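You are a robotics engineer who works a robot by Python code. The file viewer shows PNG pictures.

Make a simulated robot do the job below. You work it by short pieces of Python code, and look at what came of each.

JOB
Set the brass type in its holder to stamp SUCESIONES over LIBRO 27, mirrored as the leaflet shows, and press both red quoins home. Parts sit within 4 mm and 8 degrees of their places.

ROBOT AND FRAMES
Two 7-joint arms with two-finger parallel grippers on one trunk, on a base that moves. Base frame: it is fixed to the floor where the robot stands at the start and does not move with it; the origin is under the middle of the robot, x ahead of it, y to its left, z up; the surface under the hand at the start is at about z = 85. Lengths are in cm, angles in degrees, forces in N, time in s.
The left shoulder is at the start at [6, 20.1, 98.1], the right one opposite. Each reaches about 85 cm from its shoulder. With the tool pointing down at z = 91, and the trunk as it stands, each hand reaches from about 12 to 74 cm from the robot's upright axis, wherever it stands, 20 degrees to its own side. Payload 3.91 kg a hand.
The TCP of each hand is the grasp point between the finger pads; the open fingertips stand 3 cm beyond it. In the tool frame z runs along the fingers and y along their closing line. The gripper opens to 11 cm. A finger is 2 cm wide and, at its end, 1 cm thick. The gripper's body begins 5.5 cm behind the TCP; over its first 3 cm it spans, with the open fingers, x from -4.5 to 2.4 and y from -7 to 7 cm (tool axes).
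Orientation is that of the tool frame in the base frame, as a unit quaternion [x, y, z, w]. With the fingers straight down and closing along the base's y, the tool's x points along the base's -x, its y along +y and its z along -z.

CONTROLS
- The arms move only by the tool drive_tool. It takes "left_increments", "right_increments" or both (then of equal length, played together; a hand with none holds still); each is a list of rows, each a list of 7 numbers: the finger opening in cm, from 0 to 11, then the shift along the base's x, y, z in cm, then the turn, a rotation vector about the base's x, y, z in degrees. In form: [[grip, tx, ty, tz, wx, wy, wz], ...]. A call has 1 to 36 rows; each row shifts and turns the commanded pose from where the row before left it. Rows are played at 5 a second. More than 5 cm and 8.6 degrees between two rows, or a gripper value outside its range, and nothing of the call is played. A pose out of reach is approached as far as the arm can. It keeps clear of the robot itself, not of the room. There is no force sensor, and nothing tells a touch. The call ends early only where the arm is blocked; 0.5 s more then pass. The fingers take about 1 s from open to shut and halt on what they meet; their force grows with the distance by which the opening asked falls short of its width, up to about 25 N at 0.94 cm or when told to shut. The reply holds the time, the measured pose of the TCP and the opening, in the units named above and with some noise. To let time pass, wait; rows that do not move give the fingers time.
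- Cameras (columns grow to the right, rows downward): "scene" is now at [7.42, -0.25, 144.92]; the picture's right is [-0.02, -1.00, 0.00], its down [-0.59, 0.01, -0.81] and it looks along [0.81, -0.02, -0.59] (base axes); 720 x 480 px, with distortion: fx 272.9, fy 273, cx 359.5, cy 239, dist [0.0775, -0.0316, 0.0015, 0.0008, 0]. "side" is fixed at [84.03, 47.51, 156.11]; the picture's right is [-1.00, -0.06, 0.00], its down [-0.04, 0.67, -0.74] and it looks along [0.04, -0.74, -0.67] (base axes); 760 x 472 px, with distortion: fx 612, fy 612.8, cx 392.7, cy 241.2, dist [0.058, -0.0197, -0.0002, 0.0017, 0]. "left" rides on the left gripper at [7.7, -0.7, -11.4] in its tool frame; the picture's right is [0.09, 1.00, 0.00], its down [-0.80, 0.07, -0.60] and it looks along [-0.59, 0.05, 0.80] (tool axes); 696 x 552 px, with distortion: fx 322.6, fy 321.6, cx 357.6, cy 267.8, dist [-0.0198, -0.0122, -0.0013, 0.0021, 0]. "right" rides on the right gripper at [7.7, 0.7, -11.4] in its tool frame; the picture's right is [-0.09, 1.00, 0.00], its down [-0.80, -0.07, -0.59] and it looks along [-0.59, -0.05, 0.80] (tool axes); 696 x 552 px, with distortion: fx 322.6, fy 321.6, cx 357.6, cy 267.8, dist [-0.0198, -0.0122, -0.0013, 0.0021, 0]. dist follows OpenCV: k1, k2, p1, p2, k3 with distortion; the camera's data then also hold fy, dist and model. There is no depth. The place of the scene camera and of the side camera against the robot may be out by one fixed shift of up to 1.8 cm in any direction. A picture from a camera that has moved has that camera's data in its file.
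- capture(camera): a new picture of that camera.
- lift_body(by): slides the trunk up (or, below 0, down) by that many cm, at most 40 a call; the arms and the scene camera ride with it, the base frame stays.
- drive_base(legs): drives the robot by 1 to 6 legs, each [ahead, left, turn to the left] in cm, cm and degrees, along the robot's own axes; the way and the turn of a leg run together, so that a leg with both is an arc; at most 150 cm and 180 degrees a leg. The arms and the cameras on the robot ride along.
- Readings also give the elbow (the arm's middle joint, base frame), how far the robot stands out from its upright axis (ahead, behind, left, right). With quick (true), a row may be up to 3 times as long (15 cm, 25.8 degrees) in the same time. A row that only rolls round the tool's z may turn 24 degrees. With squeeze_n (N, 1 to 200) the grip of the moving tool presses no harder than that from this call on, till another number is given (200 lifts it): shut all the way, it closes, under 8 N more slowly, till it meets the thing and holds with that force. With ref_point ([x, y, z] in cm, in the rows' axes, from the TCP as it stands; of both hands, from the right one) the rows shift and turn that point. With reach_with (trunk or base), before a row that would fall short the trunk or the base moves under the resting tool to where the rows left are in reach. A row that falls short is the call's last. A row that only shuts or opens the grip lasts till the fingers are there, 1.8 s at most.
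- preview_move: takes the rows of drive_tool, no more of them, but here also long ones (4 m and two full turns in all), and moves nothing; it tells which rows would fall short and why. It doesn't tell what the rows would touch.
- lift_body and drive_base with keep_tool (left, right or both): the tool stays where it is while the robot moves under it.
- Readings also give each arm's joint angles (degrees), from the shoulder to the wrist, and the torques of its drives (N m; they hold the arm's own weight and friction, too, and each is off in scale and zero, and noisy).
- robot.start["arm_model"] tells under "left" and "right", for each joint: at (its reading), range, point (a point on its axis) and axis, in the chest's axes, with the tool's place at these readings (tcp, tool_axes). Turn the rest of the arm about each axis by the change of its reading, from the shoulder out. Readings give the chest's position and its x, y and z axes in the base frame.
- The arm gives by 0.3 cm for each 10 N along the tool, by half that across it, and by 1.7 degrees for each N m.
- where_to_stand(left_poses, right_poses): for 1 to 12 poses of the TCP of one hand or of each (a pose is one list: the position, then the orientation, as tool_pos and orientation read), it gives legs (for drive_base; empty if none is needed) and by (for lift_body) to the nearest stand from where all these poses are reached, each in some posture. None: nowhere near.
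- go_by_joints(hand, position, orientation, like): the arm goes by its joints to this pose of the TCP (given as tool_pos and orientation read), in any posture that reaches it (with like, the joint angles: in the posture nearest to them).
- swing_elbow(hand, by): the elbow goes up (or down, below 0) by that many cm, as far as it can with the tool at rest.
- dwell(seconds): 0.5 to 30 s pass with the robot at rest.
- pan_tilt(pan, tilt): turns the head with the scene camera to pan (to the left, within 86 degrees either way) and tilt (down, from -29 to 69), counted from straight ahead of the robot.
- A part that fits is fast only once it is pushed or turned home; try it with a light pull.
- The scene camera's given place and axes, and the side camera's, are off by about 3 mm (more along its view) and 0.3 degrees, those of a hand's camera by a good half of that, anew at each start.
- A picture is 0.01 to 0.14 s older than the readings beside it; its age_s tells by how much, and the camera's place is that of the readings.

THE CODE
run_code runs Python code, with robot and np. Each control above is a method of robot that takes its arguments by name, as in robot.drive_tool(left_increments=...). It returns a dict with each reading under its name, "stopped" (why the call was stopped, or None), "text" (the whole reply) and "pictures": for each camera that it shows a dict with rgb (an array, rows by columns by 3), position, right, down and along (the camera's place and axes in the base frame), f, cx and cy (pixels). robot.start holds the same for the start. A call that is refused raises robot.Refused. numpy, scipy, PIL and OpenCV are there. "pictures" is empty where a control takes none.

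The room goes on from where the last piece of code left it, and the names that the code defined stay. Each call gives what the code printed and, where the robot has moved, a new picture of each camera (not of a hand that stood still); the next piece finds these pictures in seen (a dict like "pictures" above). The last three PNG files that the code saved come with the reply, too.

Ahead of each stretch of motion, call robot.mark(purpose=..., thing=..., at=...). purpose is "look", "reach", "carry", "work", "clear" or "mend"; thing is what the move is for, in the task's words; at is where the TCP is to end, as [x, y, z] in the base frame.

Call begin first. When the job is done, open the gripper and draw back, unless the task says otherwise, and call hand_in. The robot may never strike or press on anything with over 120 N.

Request:
begin()

```text
The code runs in /workdir/runs/start0.
t: 0.0
left_tool_pos: [41.42, 16.41, 105.74]
left_orientation: [-0.001, 1.0, 0.0, -0.001]
left_finger_gap: 11.03
left_joint angles: [-17.0, 12.7, 4.2, 91.7, -19.7, 83.6, 24.7]
left_joint torques: [-3.89, -8.27, 1.72, -6.16, -0.12, -0.02, -0.06]
left_elbow: [12.81, 29.45, 129.82]
right_tool_pos: [39.91, -19.52, 110.66]
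right_orientation: [0.0, 1.0, -0.001, 0.0]
right_finger_gap: 11.04
right_joint angles: [-8.7, 8.2, 12.1, 86.7, -20.4, 92.6, 21.2]
right_joint torques: [-3.16, -7.21, 2.02, -6.35, -0.01, 0.01, -0.02]
right_elbow: [10.46, -31.1, 129.85]
trunk travel left (down, up): [-42.5, 16.5]
robot x, y, heading: [0.28, -0.09, -0.3]
stands out: [46.4, 28.7, 36.6, 38.3]
chest position: [0.14, 0.09, 98.07]
chest axes: [[1.0, 0.0, -0.0014], [0.0, 1.0, 0.0001], [0.0014, -0.0001, 1.0]]
head pan, tilt: [-1.3, 35.9]
at 0 s; pictures: scene, right, left, side
```

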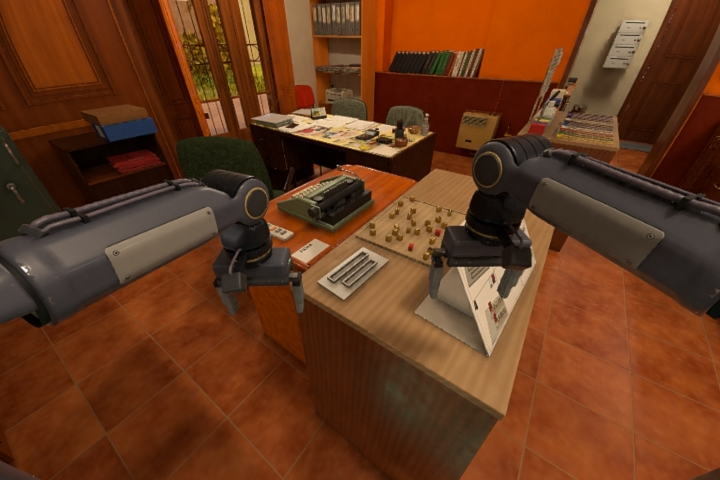

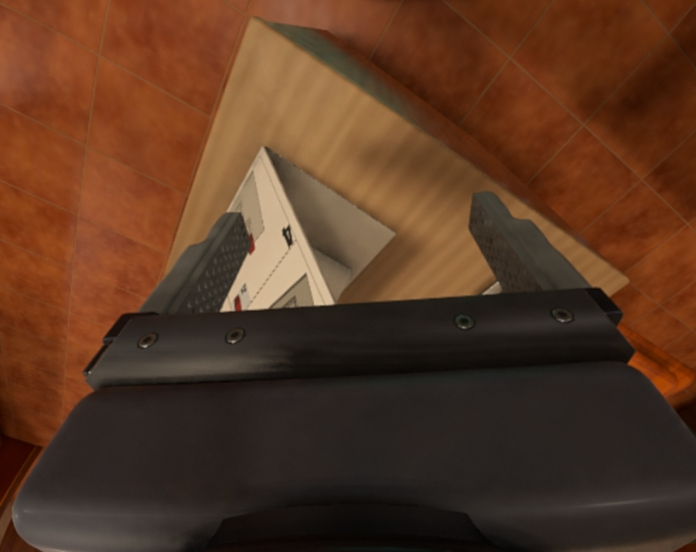

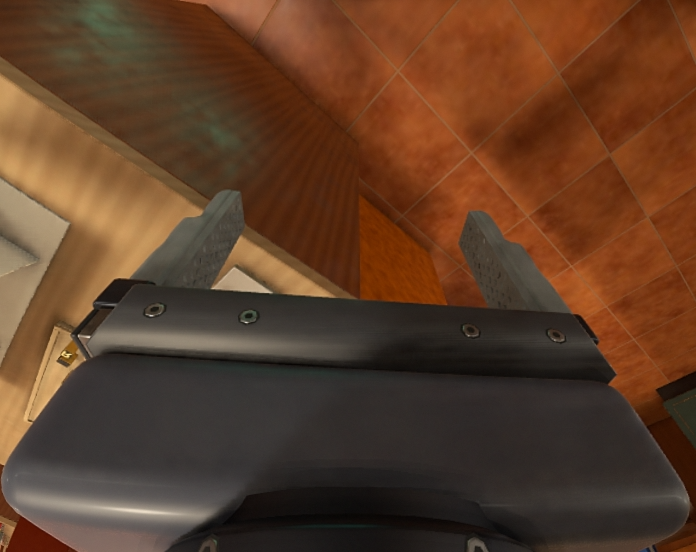

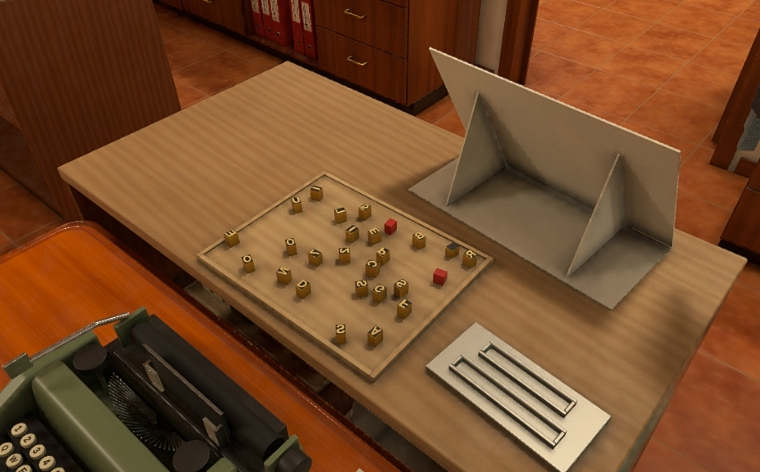

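```python
import cv2, os
from PIL import Image
print(robot.start.keys())
for k,v in robot.start['pictures'].items():
    print(k, {a:(b if a!='rgb' else b.shape) for a,b in v.items()})
print(robot.start['arm_model'])
def crop(img, x0,y0,x1,y1, s, name):
    c = img[y0:y1, x0:x1]
    c = cv2.resize(c, None, fx=s, fy=s, interpolation=cv2.INTER_CUBIC)
    Image.fromarray(c).save(name)
P=robot.start['pictures']
crop(P['side']['rgb'],190,160,510,390,4,'a.png')
crop(P['scene']['rgb'],300,160,560,380,5,'b.png')
crop(P['side']['rgb'],410,310,630,472,5,'c.png')
```

```text
dict_keys(['stopped', 'text', 't', 'left_tool_pos', 'left_orientation', 'left_finger_gap', 'left_joint angles', 'left_joint torques', 'left_elbow', 'right_tool_pos', 'right_orientation', 'right_finger_gap', 'right_joint angles', 'right_joint torques', 'right_elbow', 'trunk travel left (down, up)', 'robot x, y, heading', 'stands out', 'chest position', 'chest axes', 'head pan, tilt', 'pictures', 'arm_model'])
scene {'position': array([  7.42,  -0.25, 144.92]), 'right': array([-0.0234, -0.9997,  0.    ]), 'down': array([-0.5874,  0.0138, -0.8092]), 'along': array([ 0.809 , -0.0189, -0.5876]), 'f': 272.9, 'cx': 359.5, 'cy': 239.0, 'fy': 273.0, 'dist': array([ 0.0775, -0.0316,  0.0015,  0.0008,  0.    ]), 'model': 'radial', 'age_s': 0.029, 'rgb': (480, 720, 3)}
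right {'position': array([ 32.39, -19.06, 122.12]), 'right': array([8.830e-02, 9.961e-01, 4.000e-04]), 'down': array([ 0.801 , -0.0712,  0.5944]), 'along': array([ 0.5921, -0.0522, -0.8042]), 'f': 322.6, 'cx': 357.6, 'cy': 267.8, 'fy': 321.6, 'dist': array([-0.0198, -0.0122, -0.0013,  0.0021,  0.    ]), 'model': 'radial', 'age_s': 0.037, 'rgb': (552, 696, 3)}
left {'position': array([ 33.74,  15.81, 117.31]), 'right': array([-8.780e-02,  9.961e-01, -2.000e-04]), 'down': array([0.801 , 0.0707, 0.5944]), 'along': array([ 0.5921,  0.0521, -0.8042]), 'f': 322.6, 'cx': 357.6, 'cy': 267.8, 'fy': 321.6, 'dist': array([-0.0198, -0.0122, -0.0013,  0.0021,  0.    ]), 'model': 'radial', 'age_s': 0.032, 'rgb': (552, 696, 3)}
side {'position': array([ 84.03,  47.51, 156.11]), 'right': array([-0.9983, -0.0576,  0.    ]), 'down': array([-0.0388,  0.6728, -0.7388]), 'along': array([ 0.0426, -0.7376, -0.6739]), 'f': 612.0, 'cx': 392.7, 'cy': 241.2, 'fy': 612.8, 'dist': array([ 0.058 , -0.0197, -0.0002,  0.0017,  0.    ]), 'model': 'radial', 'age_s': 0.045, 'rgb': (472, 760, 3)}
{'left': {'at': [-17.03, 12.69, 4.17, 91.66, -19.71, 83.58, 24.74], 'range': [[-129.0, 129.0], [-84.0, 118.0], [-147.0, 147.0], [2.0, 152.0], [-164.0, 164.0], [-115.0, 115.0], [-172.0, 172.0]], 'point': [[5.88, 14.63, -15.09], [5.86, 20.15, 0.03], [7.98, 22.93, 9.55], [12.92, 29.41, 31.76], [21.93, 25.26, 30.66], [41.08, 16.44, 28.33], [41.09, 16.44, 21.33]], 'axis': [[-0.0013, 0.343, 0.9394], [0.2934, 0.8981, -0.3275], [-0.2087, -0.2742, -0.9388], [0.3604, 0.8708, -0.3344], [-0.9027, 0.4159, 0.11], [0.4185, 0.9082, 0.0008], [-0.0019, 0.0, 1.0]], 'slides': [False, False, False, False, False, False, False], 'tcp': [41.12, 16.44, 7.83], 'tool_axes': [[-1.0, 0.0, -0.0019], [0.0, 1.0, 0.0], [0.0019, 0.0, -1.0]]}, 'right':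 {'at': [-8.69, 8.17, 12.14, 86.68, -20.44, 92.56, 21.23], 'range': [[-129.0, 129.0], [-84.0, 118.0], [-147.0, 147.0], [2.0, 152.0], [-164.0, 164.0], [-115.0, 115.0], [-172.0, 172.0]], 'point': [[5.88, -14.62, -15.09], [5.86, -20.13, 0.03], [7.27, -23.37, 9.54], [10.56, -30.92, 31.72], [19.86, -27.31, 32.18], [39.62, -19.65, 33.17], [39.63, -19.65, 26.17]], 'axis': [[0.0013, 0.3428, -0.9394], [-0.1517, 0.9286, 0.3387], [0.1391, -0.3192, 0.9374], [-0.3541, 0.868, 0.3481], [0.9313, 0.3612, 0.0466], [-0.3616, 0.9324, -0.0008], [0.0021, 0.0, -1.0]], 'slides': [False, False, False, False, False, False, False], 'tcp': [39.66, -19.65, 12.67], 'tool_axes': [[-1.0, 0.0007, -0.0021], [0.0007, 1.0, 0.0], [0.0021, 0.0, -1.0]]}}
at 0 s; pictures: a.png, b.png, c.png
```

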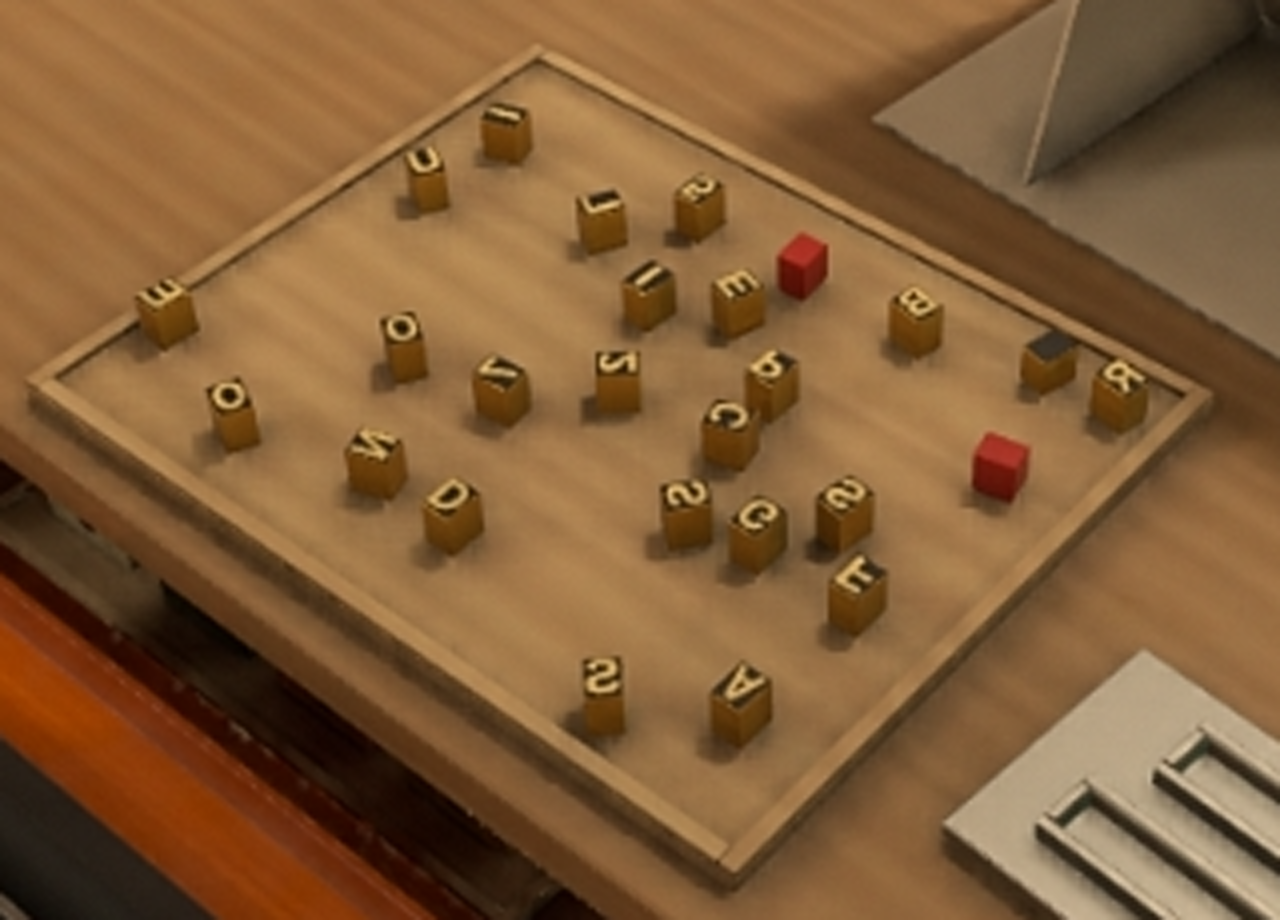

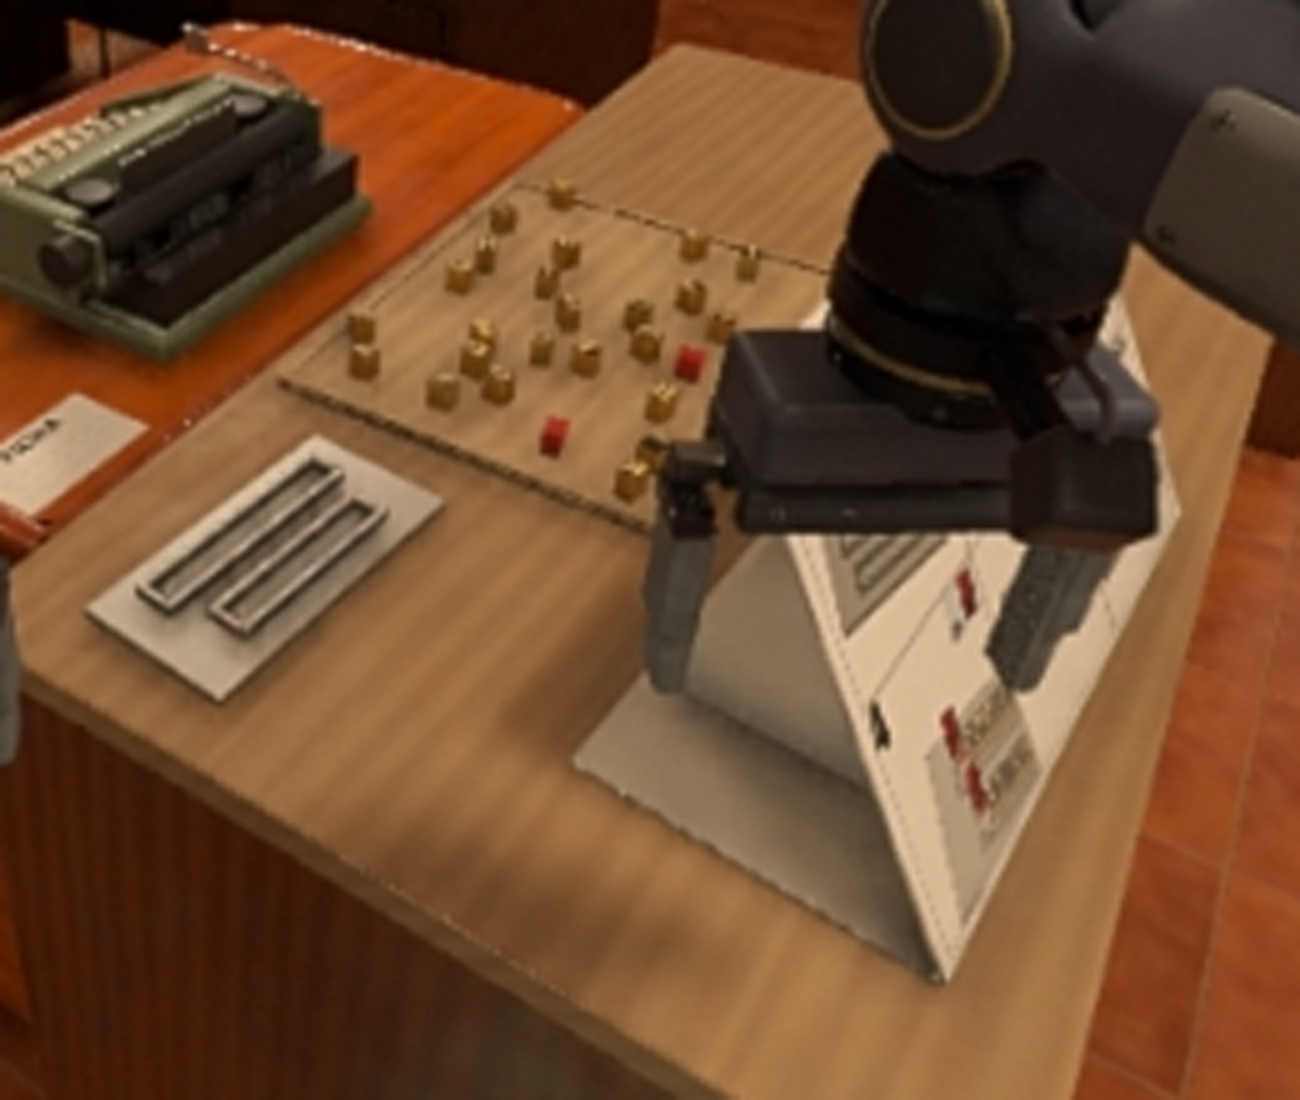

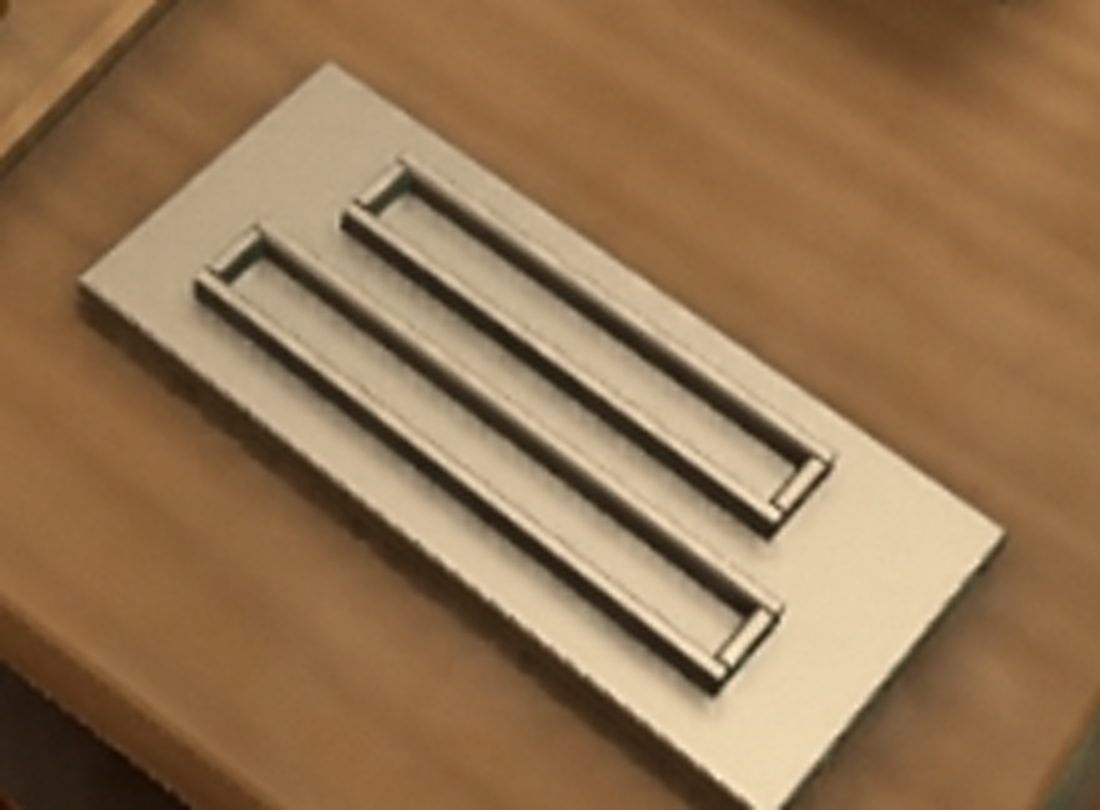

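```python
from scipy.spatial.transform import Rotation as Rot
np.set_printoptions(precision=2, suppress=True, linewidth=150)
def Kof(c): return np.array([[c['f'],0,c['cx']],[0,c.get('fy',c['f']),c['cy']],[0,0,1.]])
def Rof(c):
    R=np.stack([c['right'],c['down'],c['along']],1).astype(float)
    u,s,vt=np.linalg.svd(R); return u@vt
def ray(c,uv):
    uv=np.array(uv,float).reshape(-1,1,2)
    n=cv2.undistortPointsIter(uv,Kof(c),np.array(c['dist'],float),None,None,(cv2.TERM_CRITERIA_COUNT|cv2.TERM_CRITERIA_EPS,50,1e-9)).reshape(-1,2)
    d=np.c_[n,np.ones(len(n))]@Rof(c).T
    return d/np.linalg.norm(d,axis=1,keepdims=True)
def onz(c,uv,z):
    d=ray(c,uv); p=np.array(c['position'],float)
    t=(z-p[2])/d[:,2]
    return (p+d*t[:,None]).squeeze()
def proj(c,X):
    X=np.array(X,float).reshape(-1,3)
    Y=(X-c['position'])@Rof(c)
    x=Y[:,0]/Y[:,2]; y=Y[:,1]/Y[:,2]
    k1,k2,p1,p2,k3=c['dist']
    r2=x*x+y*y; f=1+k1*r2+k2*r2*r2+k3*r2**3
    xd=x*f+2*p1*x*y+p2*(r2+2*x*x); yd=y*f+p1*(r2+2*y*y)+2*p2*x*y
    return np.c_[c['f']*xd+c['cx'],c.get('fy',c['f'])*yd+c['cy']].squeeze()
def tri(obs):
    A=np.zeros((3,3));b=np.zeros(3)
    for c,uv in obs:
        d=ray(c,uv)[0];M=np.eye(3)-np.outer(d,d);A+=M;b+=M@c['position']
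    X=np.linalg.solve(A,b)
    res=[np.linalg.norm((np.eye(3)-np.outer(ray(c,uv)[0],ray(c,uv)[0]))@(X-c['position'])) for c,uv in obs]
    return X,np.array(res)
sc,sd=P['scene'],P['side']
def C(x,y,x0,y0,s): return ((x+.5)/s-.5+x0,(y+.5)/s-.5+y0)
pairs={'hold c1':(C(318,433,300,160,5),C(80,282,410,310,5)),
'hold c2':(C(444,500,300,160,5),C(331,61,410,310,5)),
'hold c3':(C(220,697,300,160,5),C(1005,532,410,310,5)),
'tray near left':(C(277,378,300,160,5),C(732,872,190,160,4)),
'red1':(C(555,428,300,160,5),C(1001,450,190,160,4)),
'red2':(C(690,355,300,160,5),C(803,250,190,160,4)),
'desk far':(C(680,44,300,160,5),(59,168)),
'desk near right':((504,415),(746,259)),
'stand base':(C(573,762,300,160,5),(612,308)),
}
for k,(a,b) in pairs.items():
    print(k,*tri([(sc,a),(sd,b)]))
for k,uv in {'desk far L':(59,168),'desk far R':(289,62),'desk near R':(746,259),'tray':(324,173),'tray2':(493,258),'tray3':(373,378),'tray4':(197,256),'stand1':(409,190),'stand2':(612,308),'stand3':(672,248)}.items():
    print(k,onz(sd,uv,85))
print(onz(sc,(304,287),85), onz(sc,(504,415),85), onz(sc,(488,356),85))
print(tri([(sd,(680,152)),(P['right'],(330,300))]))
```

```text
hold c1 [82.51 -3.19 87.16] [0.14 0.14]
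hold c2 [ 75.29 -11.25  87.18] [0. 0.]
hold c3 [59.04  2.97 87.01] [0.04 0.04]
tray near left [89.47 -0.6  87.17] [0.11 0.11]
red1 [ 80.59 -19.26  88.96] [0.06 0.06]
red2 [ 88.9  -30.44  89.1 ] [0.08 0.08]
desk far [153.49 -45.91  86.51] [0.15 0.15]
desk near right [ 30.99 -28.5   85.73] [0.02 0.02]
stand base [ 54.8  -15.87  86.38] [0.01 0.01]
desk far L [154.85 -47.7   85.  ]
desk far R [118.45 -95.52  85.  ]
desk near R [ 30.44 -29.32  85.  ]
tray [103.12 -49.33  85.  ]
tray2 [ 71.56 -27.13  85.  ]
tray3 [89.63 -2.19 85.  ]
tray4 [121.   -24.77  85.  ]
stand1 [ 86.27 -44.87  85.  ]
stand2 [ 54.22 -17.14  85.  ]
stand3 [ 41.54 -31.32  85.  ]
[65.87 15.02 85.  ] [ 31.27 -28.82  85.  ] [ 43.28 -30.78  85.  ]
(array([ 48.09, -23.6 , 107.03]), array([2.16, 2.16]))
at 0 s; pictures: none, as the robot has not moved
```

```python
ang=np.radians(-37.2); U=np.array([np.cos(ang),np.sin(ang),0]); V=np.array([-np.sin(ang),np.cos(ang),0]); O=np.array([31,-28.5,0])
def uv_(X): X=np.array(X,float); return np.stack([(X-O)@U,(X-O)@V,X[...,2]],-1)
def xy_(u,v,z): return O+u*U+v*V+np.array([0,0,z])
tops={'I1':(506,115),'U':(424,160),'L':(600,201),'5?':(700,188),'I2':(648,276),'E1':(737,283),'Q2':(803,249),'B':(915,301),'sp':(1048,346),'R':(1122,376),'E2':(161,292),'O1':(401,327),'O2':(229,394),'7':(500,371),'2':(617,361),'P':(772,365),'C':(729,415),'Q1':(1002,449),'N':(375,444),'D':(452,495),'S1':(686,492),'G':(757,514),'S2':(845,494),'F':(858,575),'S3':(603,675),'A':(741,682)}
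pos0={}
for k,p in tops.items():
    pos0[k]=onz(sd,C(*p,190,160,4),89.1); print(k,pos0[k],uv_(pos0[k]))
for k,uv in {'stand1':(409,190),'stand2':(612,308),'stand3':(672,248)}.items(): print(k,uv_(onz(sd,uv,86.3)))
print(uv_(onz(sc,(488,356),86.3)))
for z in (105,108,110,112,114): print(z,uv_(onz(sd,(680,152),z)),uv_(onz(sd,(430,47),z)))
def qdown(yaw): # tool down, yaw about base z (0: camera toward the robot, looking to +x)
    return (Rot.from_euler('z',yaw,degrees=True)*Rot.from_quat([0,1,0,0])).as_quat()
hold=[xy_(8,48,91),xy_(22,47,91)]
for hand in ('left','right'):
  for name,pts in {'holder':hold,'E2':[pos0['E2']+[0,0,2]],'all':hold+[pos0[k]+[0,0,2] for k in ('E2','U','I1','O2','S3','R')]}.items():
    for yaw in (53,-37):
        try:
            r=robot.where_to_stand(**{hand+'_poses':[list(p)+list(qdown(yaw)) for p in pts]})
            print(hand,name,yaw,r['text'] if r else r)
        except Exception as e: print(hand,name,e)
```

```text
I1 [102.78 -39.05  89.1 ] [63.55 35.   89.1 ]
U [105.88 -35.63  89.1 ] [63.96 39.59 89.1 ]
L [ 97.84 -33.28  89.1 ] [56.13 36.61 89.1 ]
5? [ 93.63 -34.41  89.1 ] [53.46 33.16 89.1 ]
I2 [ 95.26 -28.53  89.1 ] [51.2  38.83 89.1 ]
E1 [ 91.53 -28.31  89.1 ] [48.1  36.75 89.1 ]
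Q2 [ 88.93 -30.62  89.1 ] [47.43 33.34 89.1 ]
B [ 84.14 -27.61  89.1 ] [41.79 32.84 89.1 ]
sp [ 78.73 -25.2   89.1 ] [36.03 31.48 89.1 ]
R [ 75.83 -23.62  89.1 ] [32.76 30.99 89.1 ]
E2 [115.13 -26.37  89.1 ] [65.73 52.56 89.1 ]
O1 [104.92 -24.83  89.1 ] [56.66 47.62 89.1 ]
O2 [110.95 -20.57  89.1 ] [58.89 54.65 89.1 ]
7 [100.52 -22.48  89.1 ] [51.74 46.83 89.1 ]
2 [ 95.94 -23.33  89.1 ] [48.6  43.38 89.1 ]
P [ 89.74 -23.45  89.1 ] [43.74 39.53 89.1 ]
C [ 91.22 -20.52  89.1 ] [43.14 42.77 89.1 ]
Q1 [ 80.57 -19.27  89.1 ] [33.91 37.33 89.1 ]
N [104.71 -18.15  89.1 ] [52.45 52.81 89.1 ]
D [101.3  -15.63  89.1 ] [48.21 52.75 89.1 ]
S1 [ 92.5  -16.29  89.1 ] [41.6  46.91 89.1 ]
G [ 89.73 -15.31  89.1 ] [38.81 46.02 89.1 ]
S2 [ 86.49 -16.53  89.1 ] [36.96 43.08 89.1 ]
F [ 85.82 -12.49  89.1 ] [33.99 45.9  89.1 ]
S3 [94.56 -7.3  89.1 ] [37.81 55.31 89.1 ]
A [89.7  -7.26 89.1 ] [33.91 52.4  89.1 ]
stand1 [52.86 21.7  86.3 ]
stand2 [11.35 24.36 86.3 ]
stand3 [ 9.85  5.74 86.3 ]
[10.14  5.66 86.3 ]
105 [ 13.47   8.4  105.  ] [ 62.52   4.29 105.  ]
108 [ 12.46  13.34 108.  ] [ 58.63   9.47 108.  ]
110 [ 11.79  16.64 110.  ] [ 56.04  12.93 110.  ]
112 [ 11.12  19.93 112.  ] [ 53.45  16.38 112.  ]
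114 [ 10.45  23.23 114.  ] [ 50.86  19.84 114.  ]
left holder 53 legs: [[7.5, 0.0, 0.0], [0.0, 0.0, -60.0]]
by: 0.0
left holder -37 legs: [[7.5, 0.0, 0.0], [0.0, 0.0, -60.0]]
by: 0.0
left E2 53 legs: None
by: None
left E2 -37 legs: None
by: None
left all 53 legs: None
by: None
left all -37 legs: None
by: None
right holder 53 legs: [[22.5, 15.0, 0.0]]
by: 0.0
right holder -37 legs: [[22.5, 15.0, 0.0]]
by: 0.0
right E2 53 legs: None
by: None
right E2 -37 legs: None
by: None
right all 53 legs: None
by: None
right all -37 legs: None
by: None
at 0 s; pictures: scene, side
```

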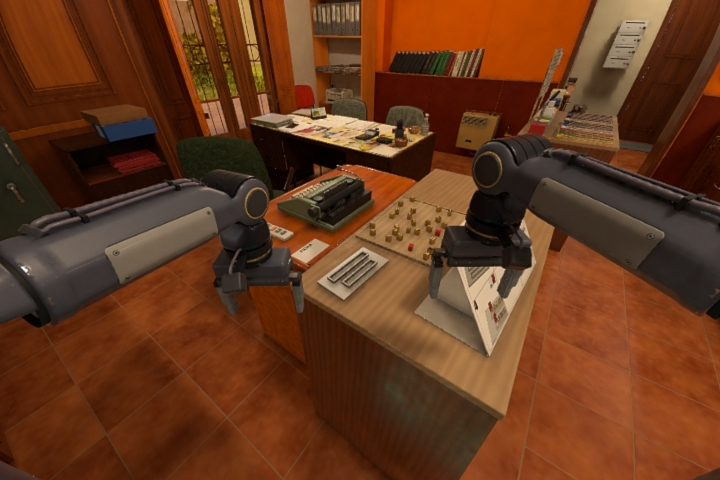

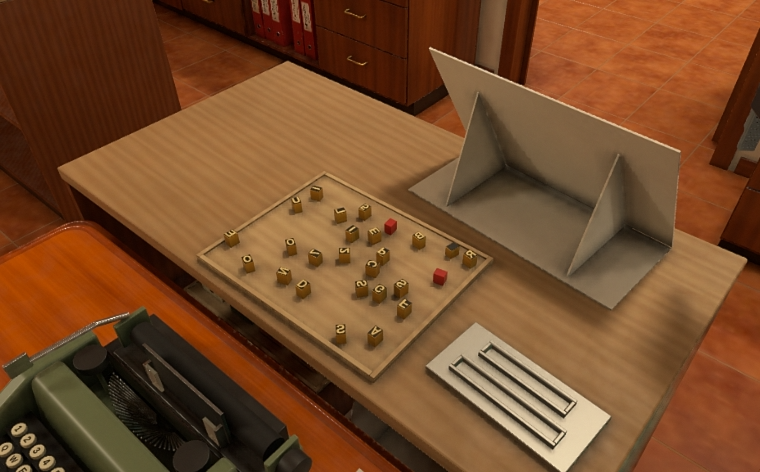

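```python
img=seen['scene']['rgb']
g=(255*(img/255.)**0.7).astype(np.uint8)
crop(g,200,200,560,480,3.5,'a.png')
crop(g,160,60,440,300,4,'b.png')
g=(255*(seen['side']['rgb']/255.)**0.6).astype(np.uint8)
crop(g,0,0,760,472,1.8,'c.png')
for p in [(263,335),(305,363),(316,415),(415,478)]:
    print(p,onz(sc,p,0),uv_(onz(sc,p,0)))
for p in [(304,287),(504,415),(436,169)]:
    print(p,uv_(onz(sc,p,86.2)))
for p in [(59,168),(289,62),(746,259)]:
    print(p,uv_(onz(sd,p,86.2)))
L=P['left']
for p in [(358,195),(447,303),(400,230)]: print(p,uv_(onz(L,p,0)))
```

```text
(263, 335) [110.1  55.5   0. ] [ 12.21 114.73   0.  ]
(305, 363) [91.7 27.8  0. ] [14.31 81.55  0.  ]
(316, 415) [66.31 18.95  0.  ] [-0.56 59.15  0.  ]
(415, 478) [ 43.13 -23.35   0.  ] [ 6.54 11.44  0.  ]
(304, 287) [ 0.72 54.79 86.2 ]
(504, 415) [-0.32  0.07 86.2 ]
(436, 169) [108.54  59.99  86.2 ]
(59, 168) [108.33  60.14  86.2 ]
(289, 62) [108.25   1.06  86.2 ]
(746, 259) [-0.02  0.58 86.2 ]
(358, 195) [13.46 71.68  0.  ]
(447, 303) [ 26.05 142.35  -0.  ]
(400, 230) [13.24 95.09  0.  ]
at 0 s; pictures: a.png, b.png, c.png
```

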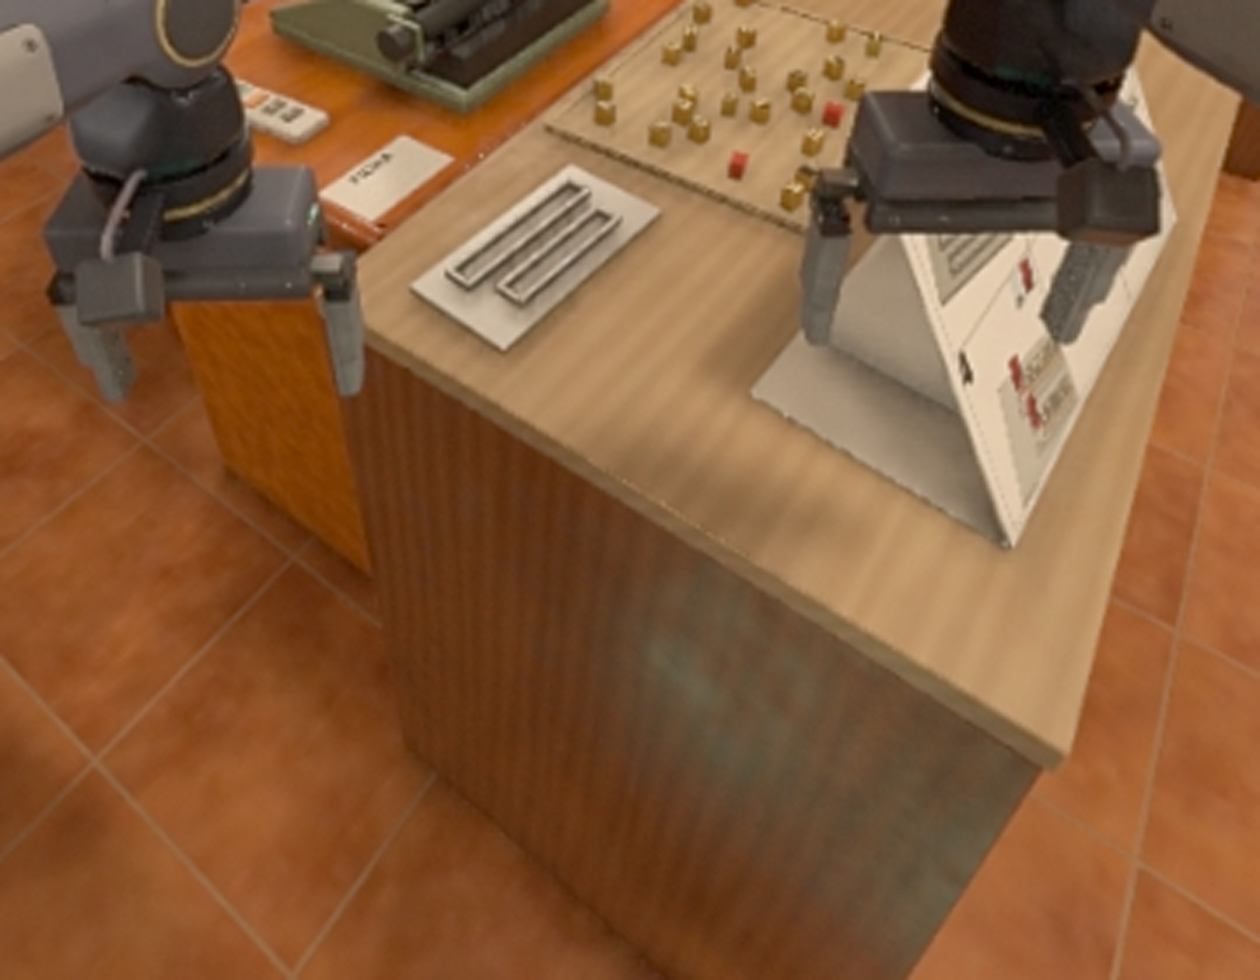

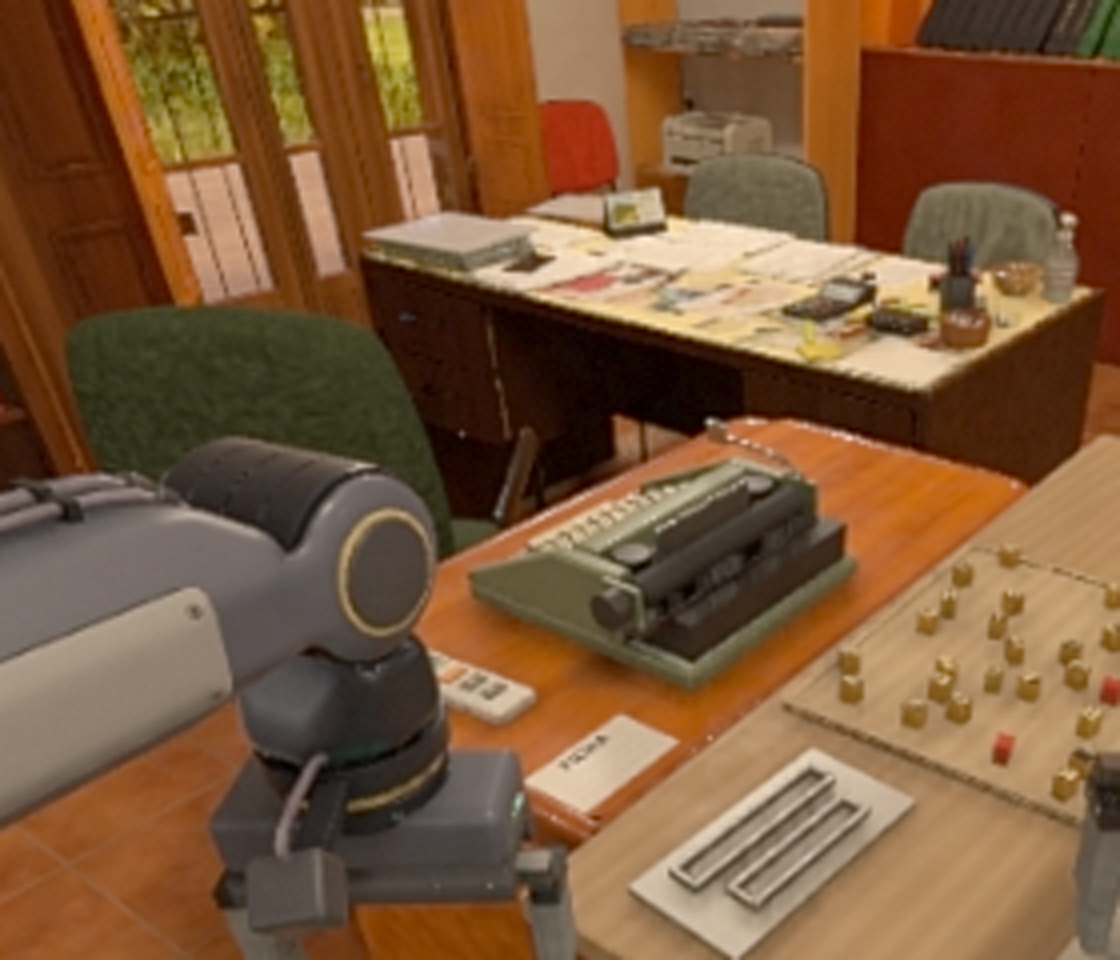

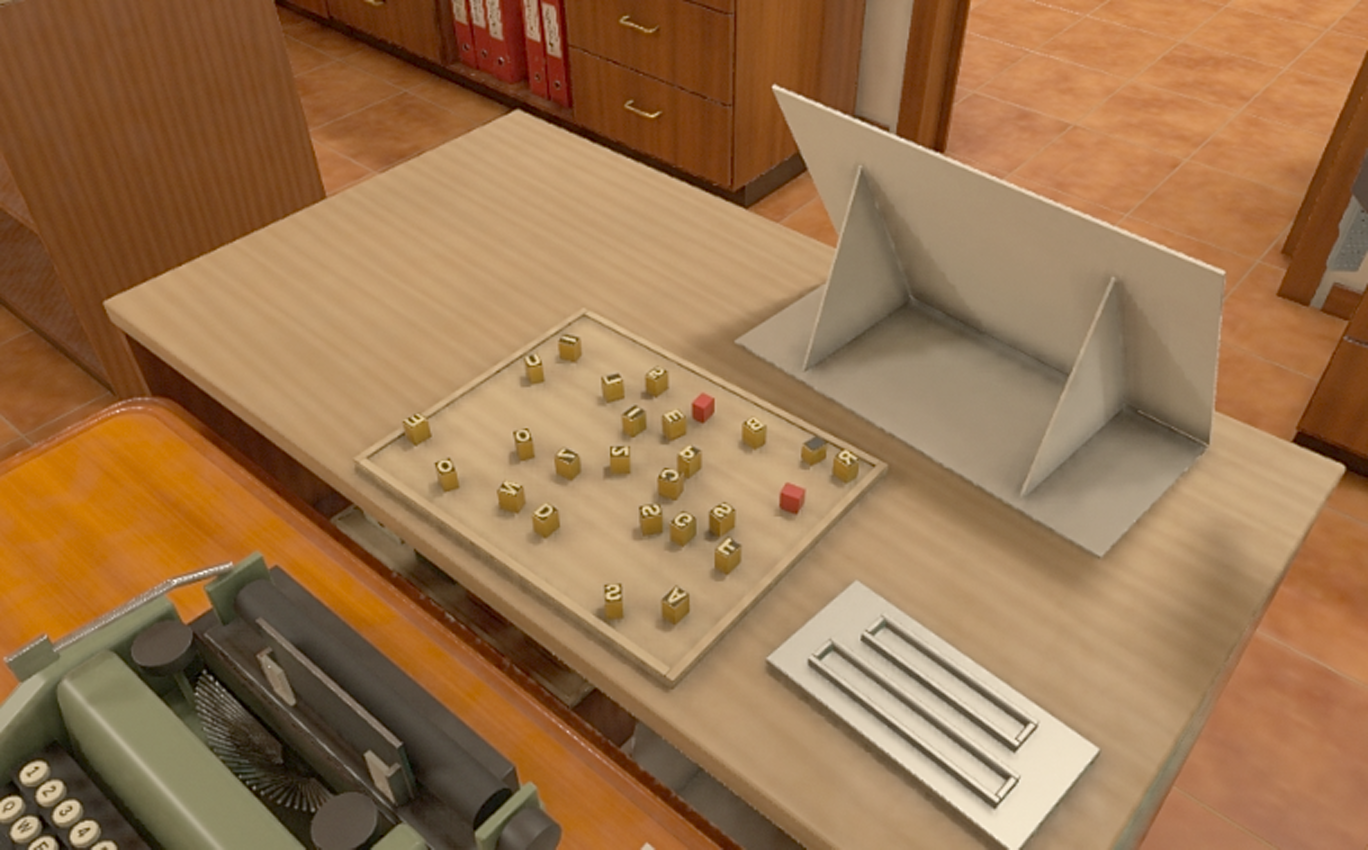

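```python
def avgcap(cam,n=8):
    ims=[]
    for i in range(n):
        r=robot.capture(camera=cam); c=r['pictures'][cam]; ims.append(c['rgb'].astype(np.float32))
    c=dict(c); c['rgbf']=np.mean(ims,0); c['rgb']=np.clip(c['rgbf']+.5,0,255).astype(np.uint8); c['sd']=np.std(ims,0).mean()
    return c
sdA=avgcap('side',12); print(sdA['sd'],sdA['position'])
def rect(c,u0,u1,v0,v1,z,s,img=None):
    us=u0+(np.arange(int((u1-u0)*s))+.5)/s; vs=v1-(np.arange(int((v1-v0)*s))+.5)/s
    uu,vv=np.meshgrid(us,vs)
    X=O+uu[...,None]*U+vv[...,None]*V+np.array([0,0,z])
    p=proj(c,X.reshape(-1,3)).reshape(*uu.shape,2).astype(np.float32)
    return cv2.remap(c['rgb'] if img is None else img,p[...,0],p[...,1],cv2.INTER_LANCZOS4)
im=rect(sdA,28,70,26,60,89.1,34)
Image.fromarray(im).save('a.png')
im=rect(sdA,0,30,36,58,87.7,40)
Image.fromarray(im).save('b.png')
```

```text
0.7437417 [ 84.03  47.51 156.11]
at 0 s; pictures: a.png, b.png
```

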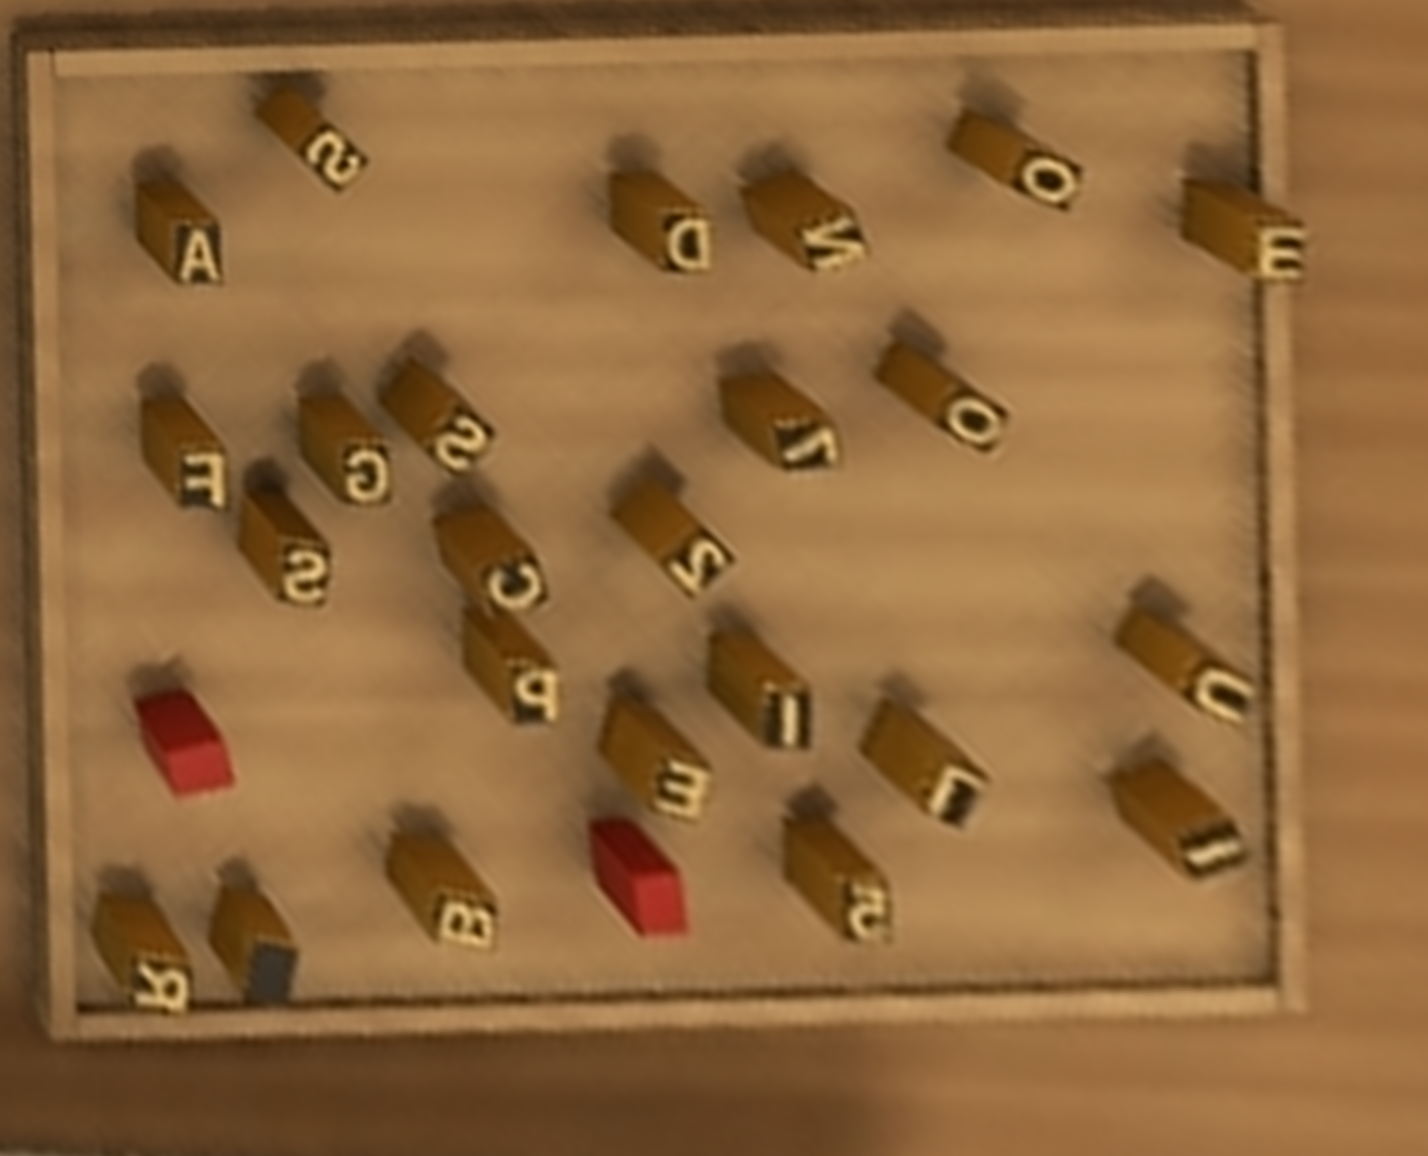

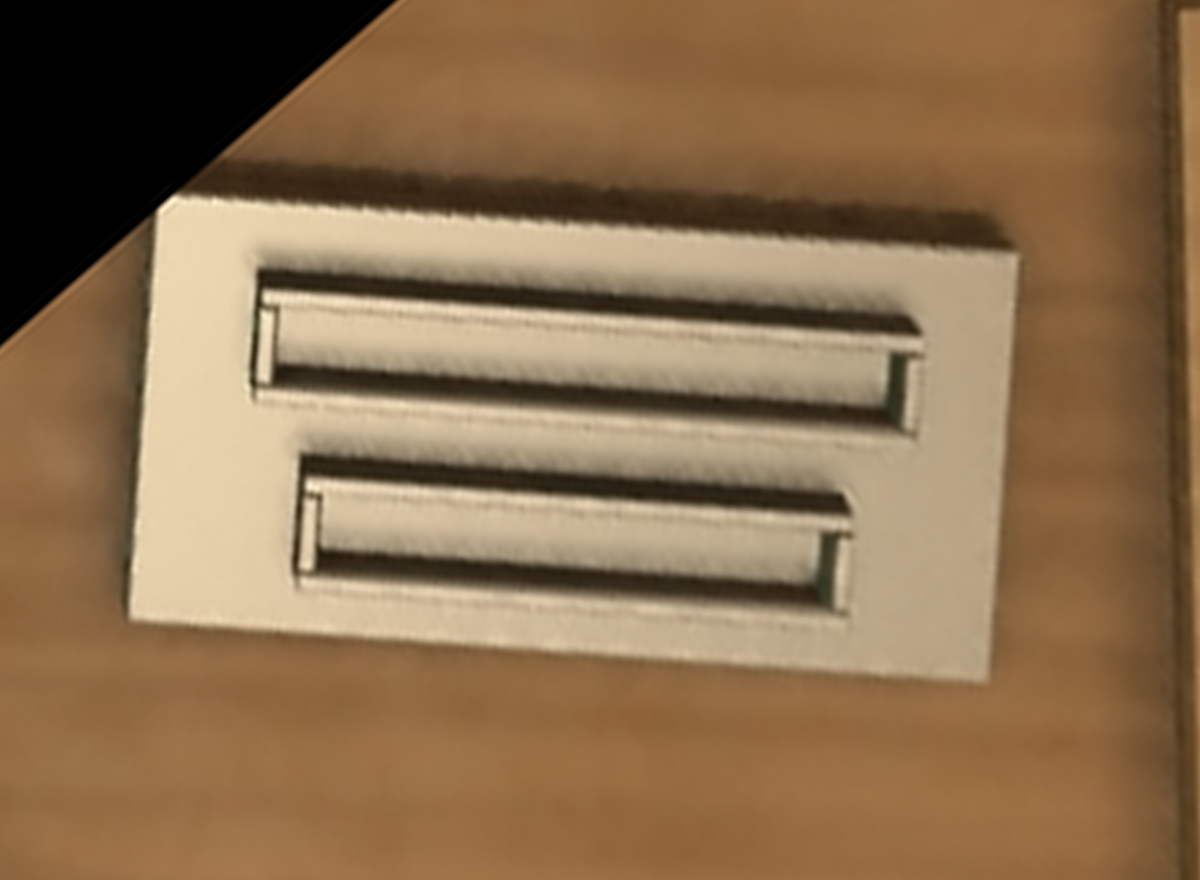

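```python
rs=[robot.capture(camera='right') for i in range(8)]
print(rs[0].keys())
for k in ('right_tool_pos','right_orientation','right_finger_gap','right_joint angles','right_joint torques','robot x, y, heading','chest position'):
    if k in rs[0]:
        a=np.array([r[k] for r in rs]); print(k,np.round(a.mean(0),4).tolist(),np.round(a.std(0),4).tolist())
print(np.array([r['pictures']['right']['position'] for r in rs]))
print(rs[-1]['text'])
AM=robot.start['arm_model']
def rotax(a,t):
    a=np.array(a)/np.linalg.norm(a); K=np.array([[0,-a[2],a[1]],[a[2],0,-a[0]],[-a[1],a[0],0]])
    return np.eye(3)+np.sin(t)*K+(1-np.cos(t))*K@K
def fk(hand,q):
    m=AM[hand]; R=np.eye(3); t=np.zeros(3); pts=[]; axs=[]
    for i in range(7):
        p=np.array(m['point'][i]); a=np.array(m['axis'][i])
        pts.append(R@p+t); axs.append(R@a)
        Ri=rotax(a,np.radians(q[i]-m['at'][i])); t=R@(p-Ri@p)+t; R=R@Ri
    return R@np.array(m['tcp'])+t, R@np.array(m['tool_axes']).T, np.array(pts), np.array(axs)
from scipy.optimize import least_squares
def ik(hand,p,R,q0,margin=3):
    rg=np.array(AM[hand]['range']); lo=rg[:,0]+margin; hi=rg[:,1]-margin
    q0=np.clip(q0,lo+.1,hi-.1)
    def f(q):
        pp,RR,_,_=fk(hand,q)
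        return np.r_[pp-p, 20*Rot.from_matrix(RR@R.T).as_rotvec(), 0.0005*(q-q0)]
    s=least_squares(f,q0,bounds=(lo,hi))
    return s.x, np.linalg.norm(s.fun[:6])
def Rtool(yaw,tilt=0,roll=0):
    # yaw: base direction in which the hand camera looks; tilt: fingers lean toward that direction
    return (Rot.from_euler('z',yaw,degrees=True)*Rot.from_euler('y',-tilt,degrees=True)*Rot.from_euler('x',roll,degrees=True)*Rot.from_quat([0,1,0,0])).as_matrix()
camT={'right':np.array([7.7,0.7,-11.4]),'left':np.array([7.7,-0.7,-11.4])}
def mkcam(hand,p,R):
    c0=robot.start['pictures'][hand]; R0=Rot.from_quat(robot.start[hand+'_orientation']).as_matrix()
    Rc=R@R0.T@Rof(c0)
    c={k:c0[k] for k in ('f','fy','cx','cy','dist')}
    c.update(position=p+R@camT[hand],right=Rc[:,0],down=Rc[:,1],along=Rc[:,2]); return c
leaf=np.array([xy_(10,5.5,86.5),xy_(52,3.5,86.5),xy_(53,17,111.5),xy_(11.3,19,111.5)])
chest=np.array(robot.start['chest position'])
for (cu,cv_,cz,yaw,tilt) in [(22,-15,120,38,35),(20,-16,120,35,38),(22,-17,119,40,40),(22,-17,119,40,45)]:
    R=Rtool(yaw,tilt); p=xy_(cu,cv_,cz)-R@camT['right']
    q,e=ik('right',p-chest,R,np.array(AM['right']['at']))
    print(p,uv_(p),q,round(e,2)); print(proj(mkcam('right',p,R),leaf).round().tolist())
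```

```text
dict_keys(['stopped', 'text', 'taken', 'pictures'])
[[ 32.39 -19.06 122.12]
 [ 32.39 -19.06 122.12]
 [ 32.39 -19.06 122.12]
 [ 32.39 -19.06 122.12]
 [ 32.39 -19.06 122.12]
 [ 32.39 -19.06 122.12]
 [ 32.39 -19.06 122.12]
 [ 32.39 -19.06 122.12]]
taken
[ 50.01 -46.39 115.08] [ 25.96  -2.76 115.08] [ 39.15  19.45  15.7   49.87   8.66  88.15 -66.7 ] 0.0
[[551.0, -60.0], [148.0, 77.0], [205.0, 313.0], [576.0, 268.0]]
[ 48.38 -46.4  115.76] [ 24.67  -3.75 115.76] [ 37.92  14.55   8.78  55.9   15.56  84.86 -68.35] 0.0
[[544.0, -80.0], [154.0, 76.0], [218.0, 300.0], [571.0, 253.0]]
[ 48.83 -47.38 115.22] [ 25.61  -4.26 115.22] [ 43.46  18.43  14.91  51.45  16.16  88.29 -72.84] 0.0
[[549.0, -68.0], [136.0, 56.0], [201.0, 295.0], [555.0, 258.0]]
[ 49.04 -47.2  116.38] [ 25.67  -3.98 116.38] [ 45.06  18.    15.05  51.66  21.57  87.62 -74.15] 0.0
[[558.0, -117.0], [120.0, 18.0], [200.0, 268.0], [553.0, 229.0]]
at 0 s; pictures: none, as the robot has not moved
```

```python
for (cu,cv_,cz,yaw,tilt) in [(27,-20,120,48,38),(27,-20,120,48,35),(26,-21,121,45,35),(28,-22,120,50,40),(28,-22,118,50,42),(24,-22,120,42,38)]:
    R=Rtool(yaw,tilt); p=xy_(cu,cv_,cz)-R@camT['right']
    q,e=ik('right',p-chest,R,np.array(AM['right']['at']))
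    print(p,uv_(p),q,round(e,2)); print(proj(mkcam('right',p,R),leaf).round().tolist())
```

```text
[ 49.69 -51.5  115.76] [ 28.79  -7.02 115.76] [ 45.29  34.11  30.25  23.35   1.33 106.8  -74.19] 0.0
[[546.0, -5.0], [151.0, 54.0], [197.0, 298.0], [537.0, 271.0]]
[ 49.53 -51.68 115.08] [ 28.77  -7.26 115.08] [ 44.36  33.84  28.68  24.08  -0.67 106.85 -74.84] 0.0
[[542.0, 21.0], [159.0, 76.0], [198.0, 314.0], [539.0, 288.0]]
[ 48.59 -52.36 116.08] [ 28.44  -8.37 116.08] [ 45.52  32.15  27.95  24.57   0.35 106.5  -73.03] 0.0
[[543.0, 15.0], [176.0, 85.0], [216.0, 309.0], [546.0, 280.0]]
[ 49.04 -53.27 116.22] [ 29.35  -8.82 116.22] [ 45.86  37.92  33.47  15.01  -0.07 112.   -76.21] 0.36
[[540.0, 3.0], [153.0, 47.0], [200.0, 288.0], [525.0, 265.0]]
[ 49.12 -53.18 114.68] [ 29.35  -8.7  114.68] [ 48.78  37.11  33.39  20.41   3.29 108.65 -77.42] 0.0
[[548.0, 0.0], [146.0, 46.0], [198.0, 293.0], [526.0, 270.0]]
[ 47.01 -52.3  115.76] [ 27.14  -9.28 115.76] [ 50.65  25.39  23.81  37.03   9.63  99.02 -74.42] 0.0
[[543.0, -1.0], [177.0, 87.0], [226.0, 303.0], [546.0, 271.0]]
at 0 s; pictures: none, as the robot has not moved
```

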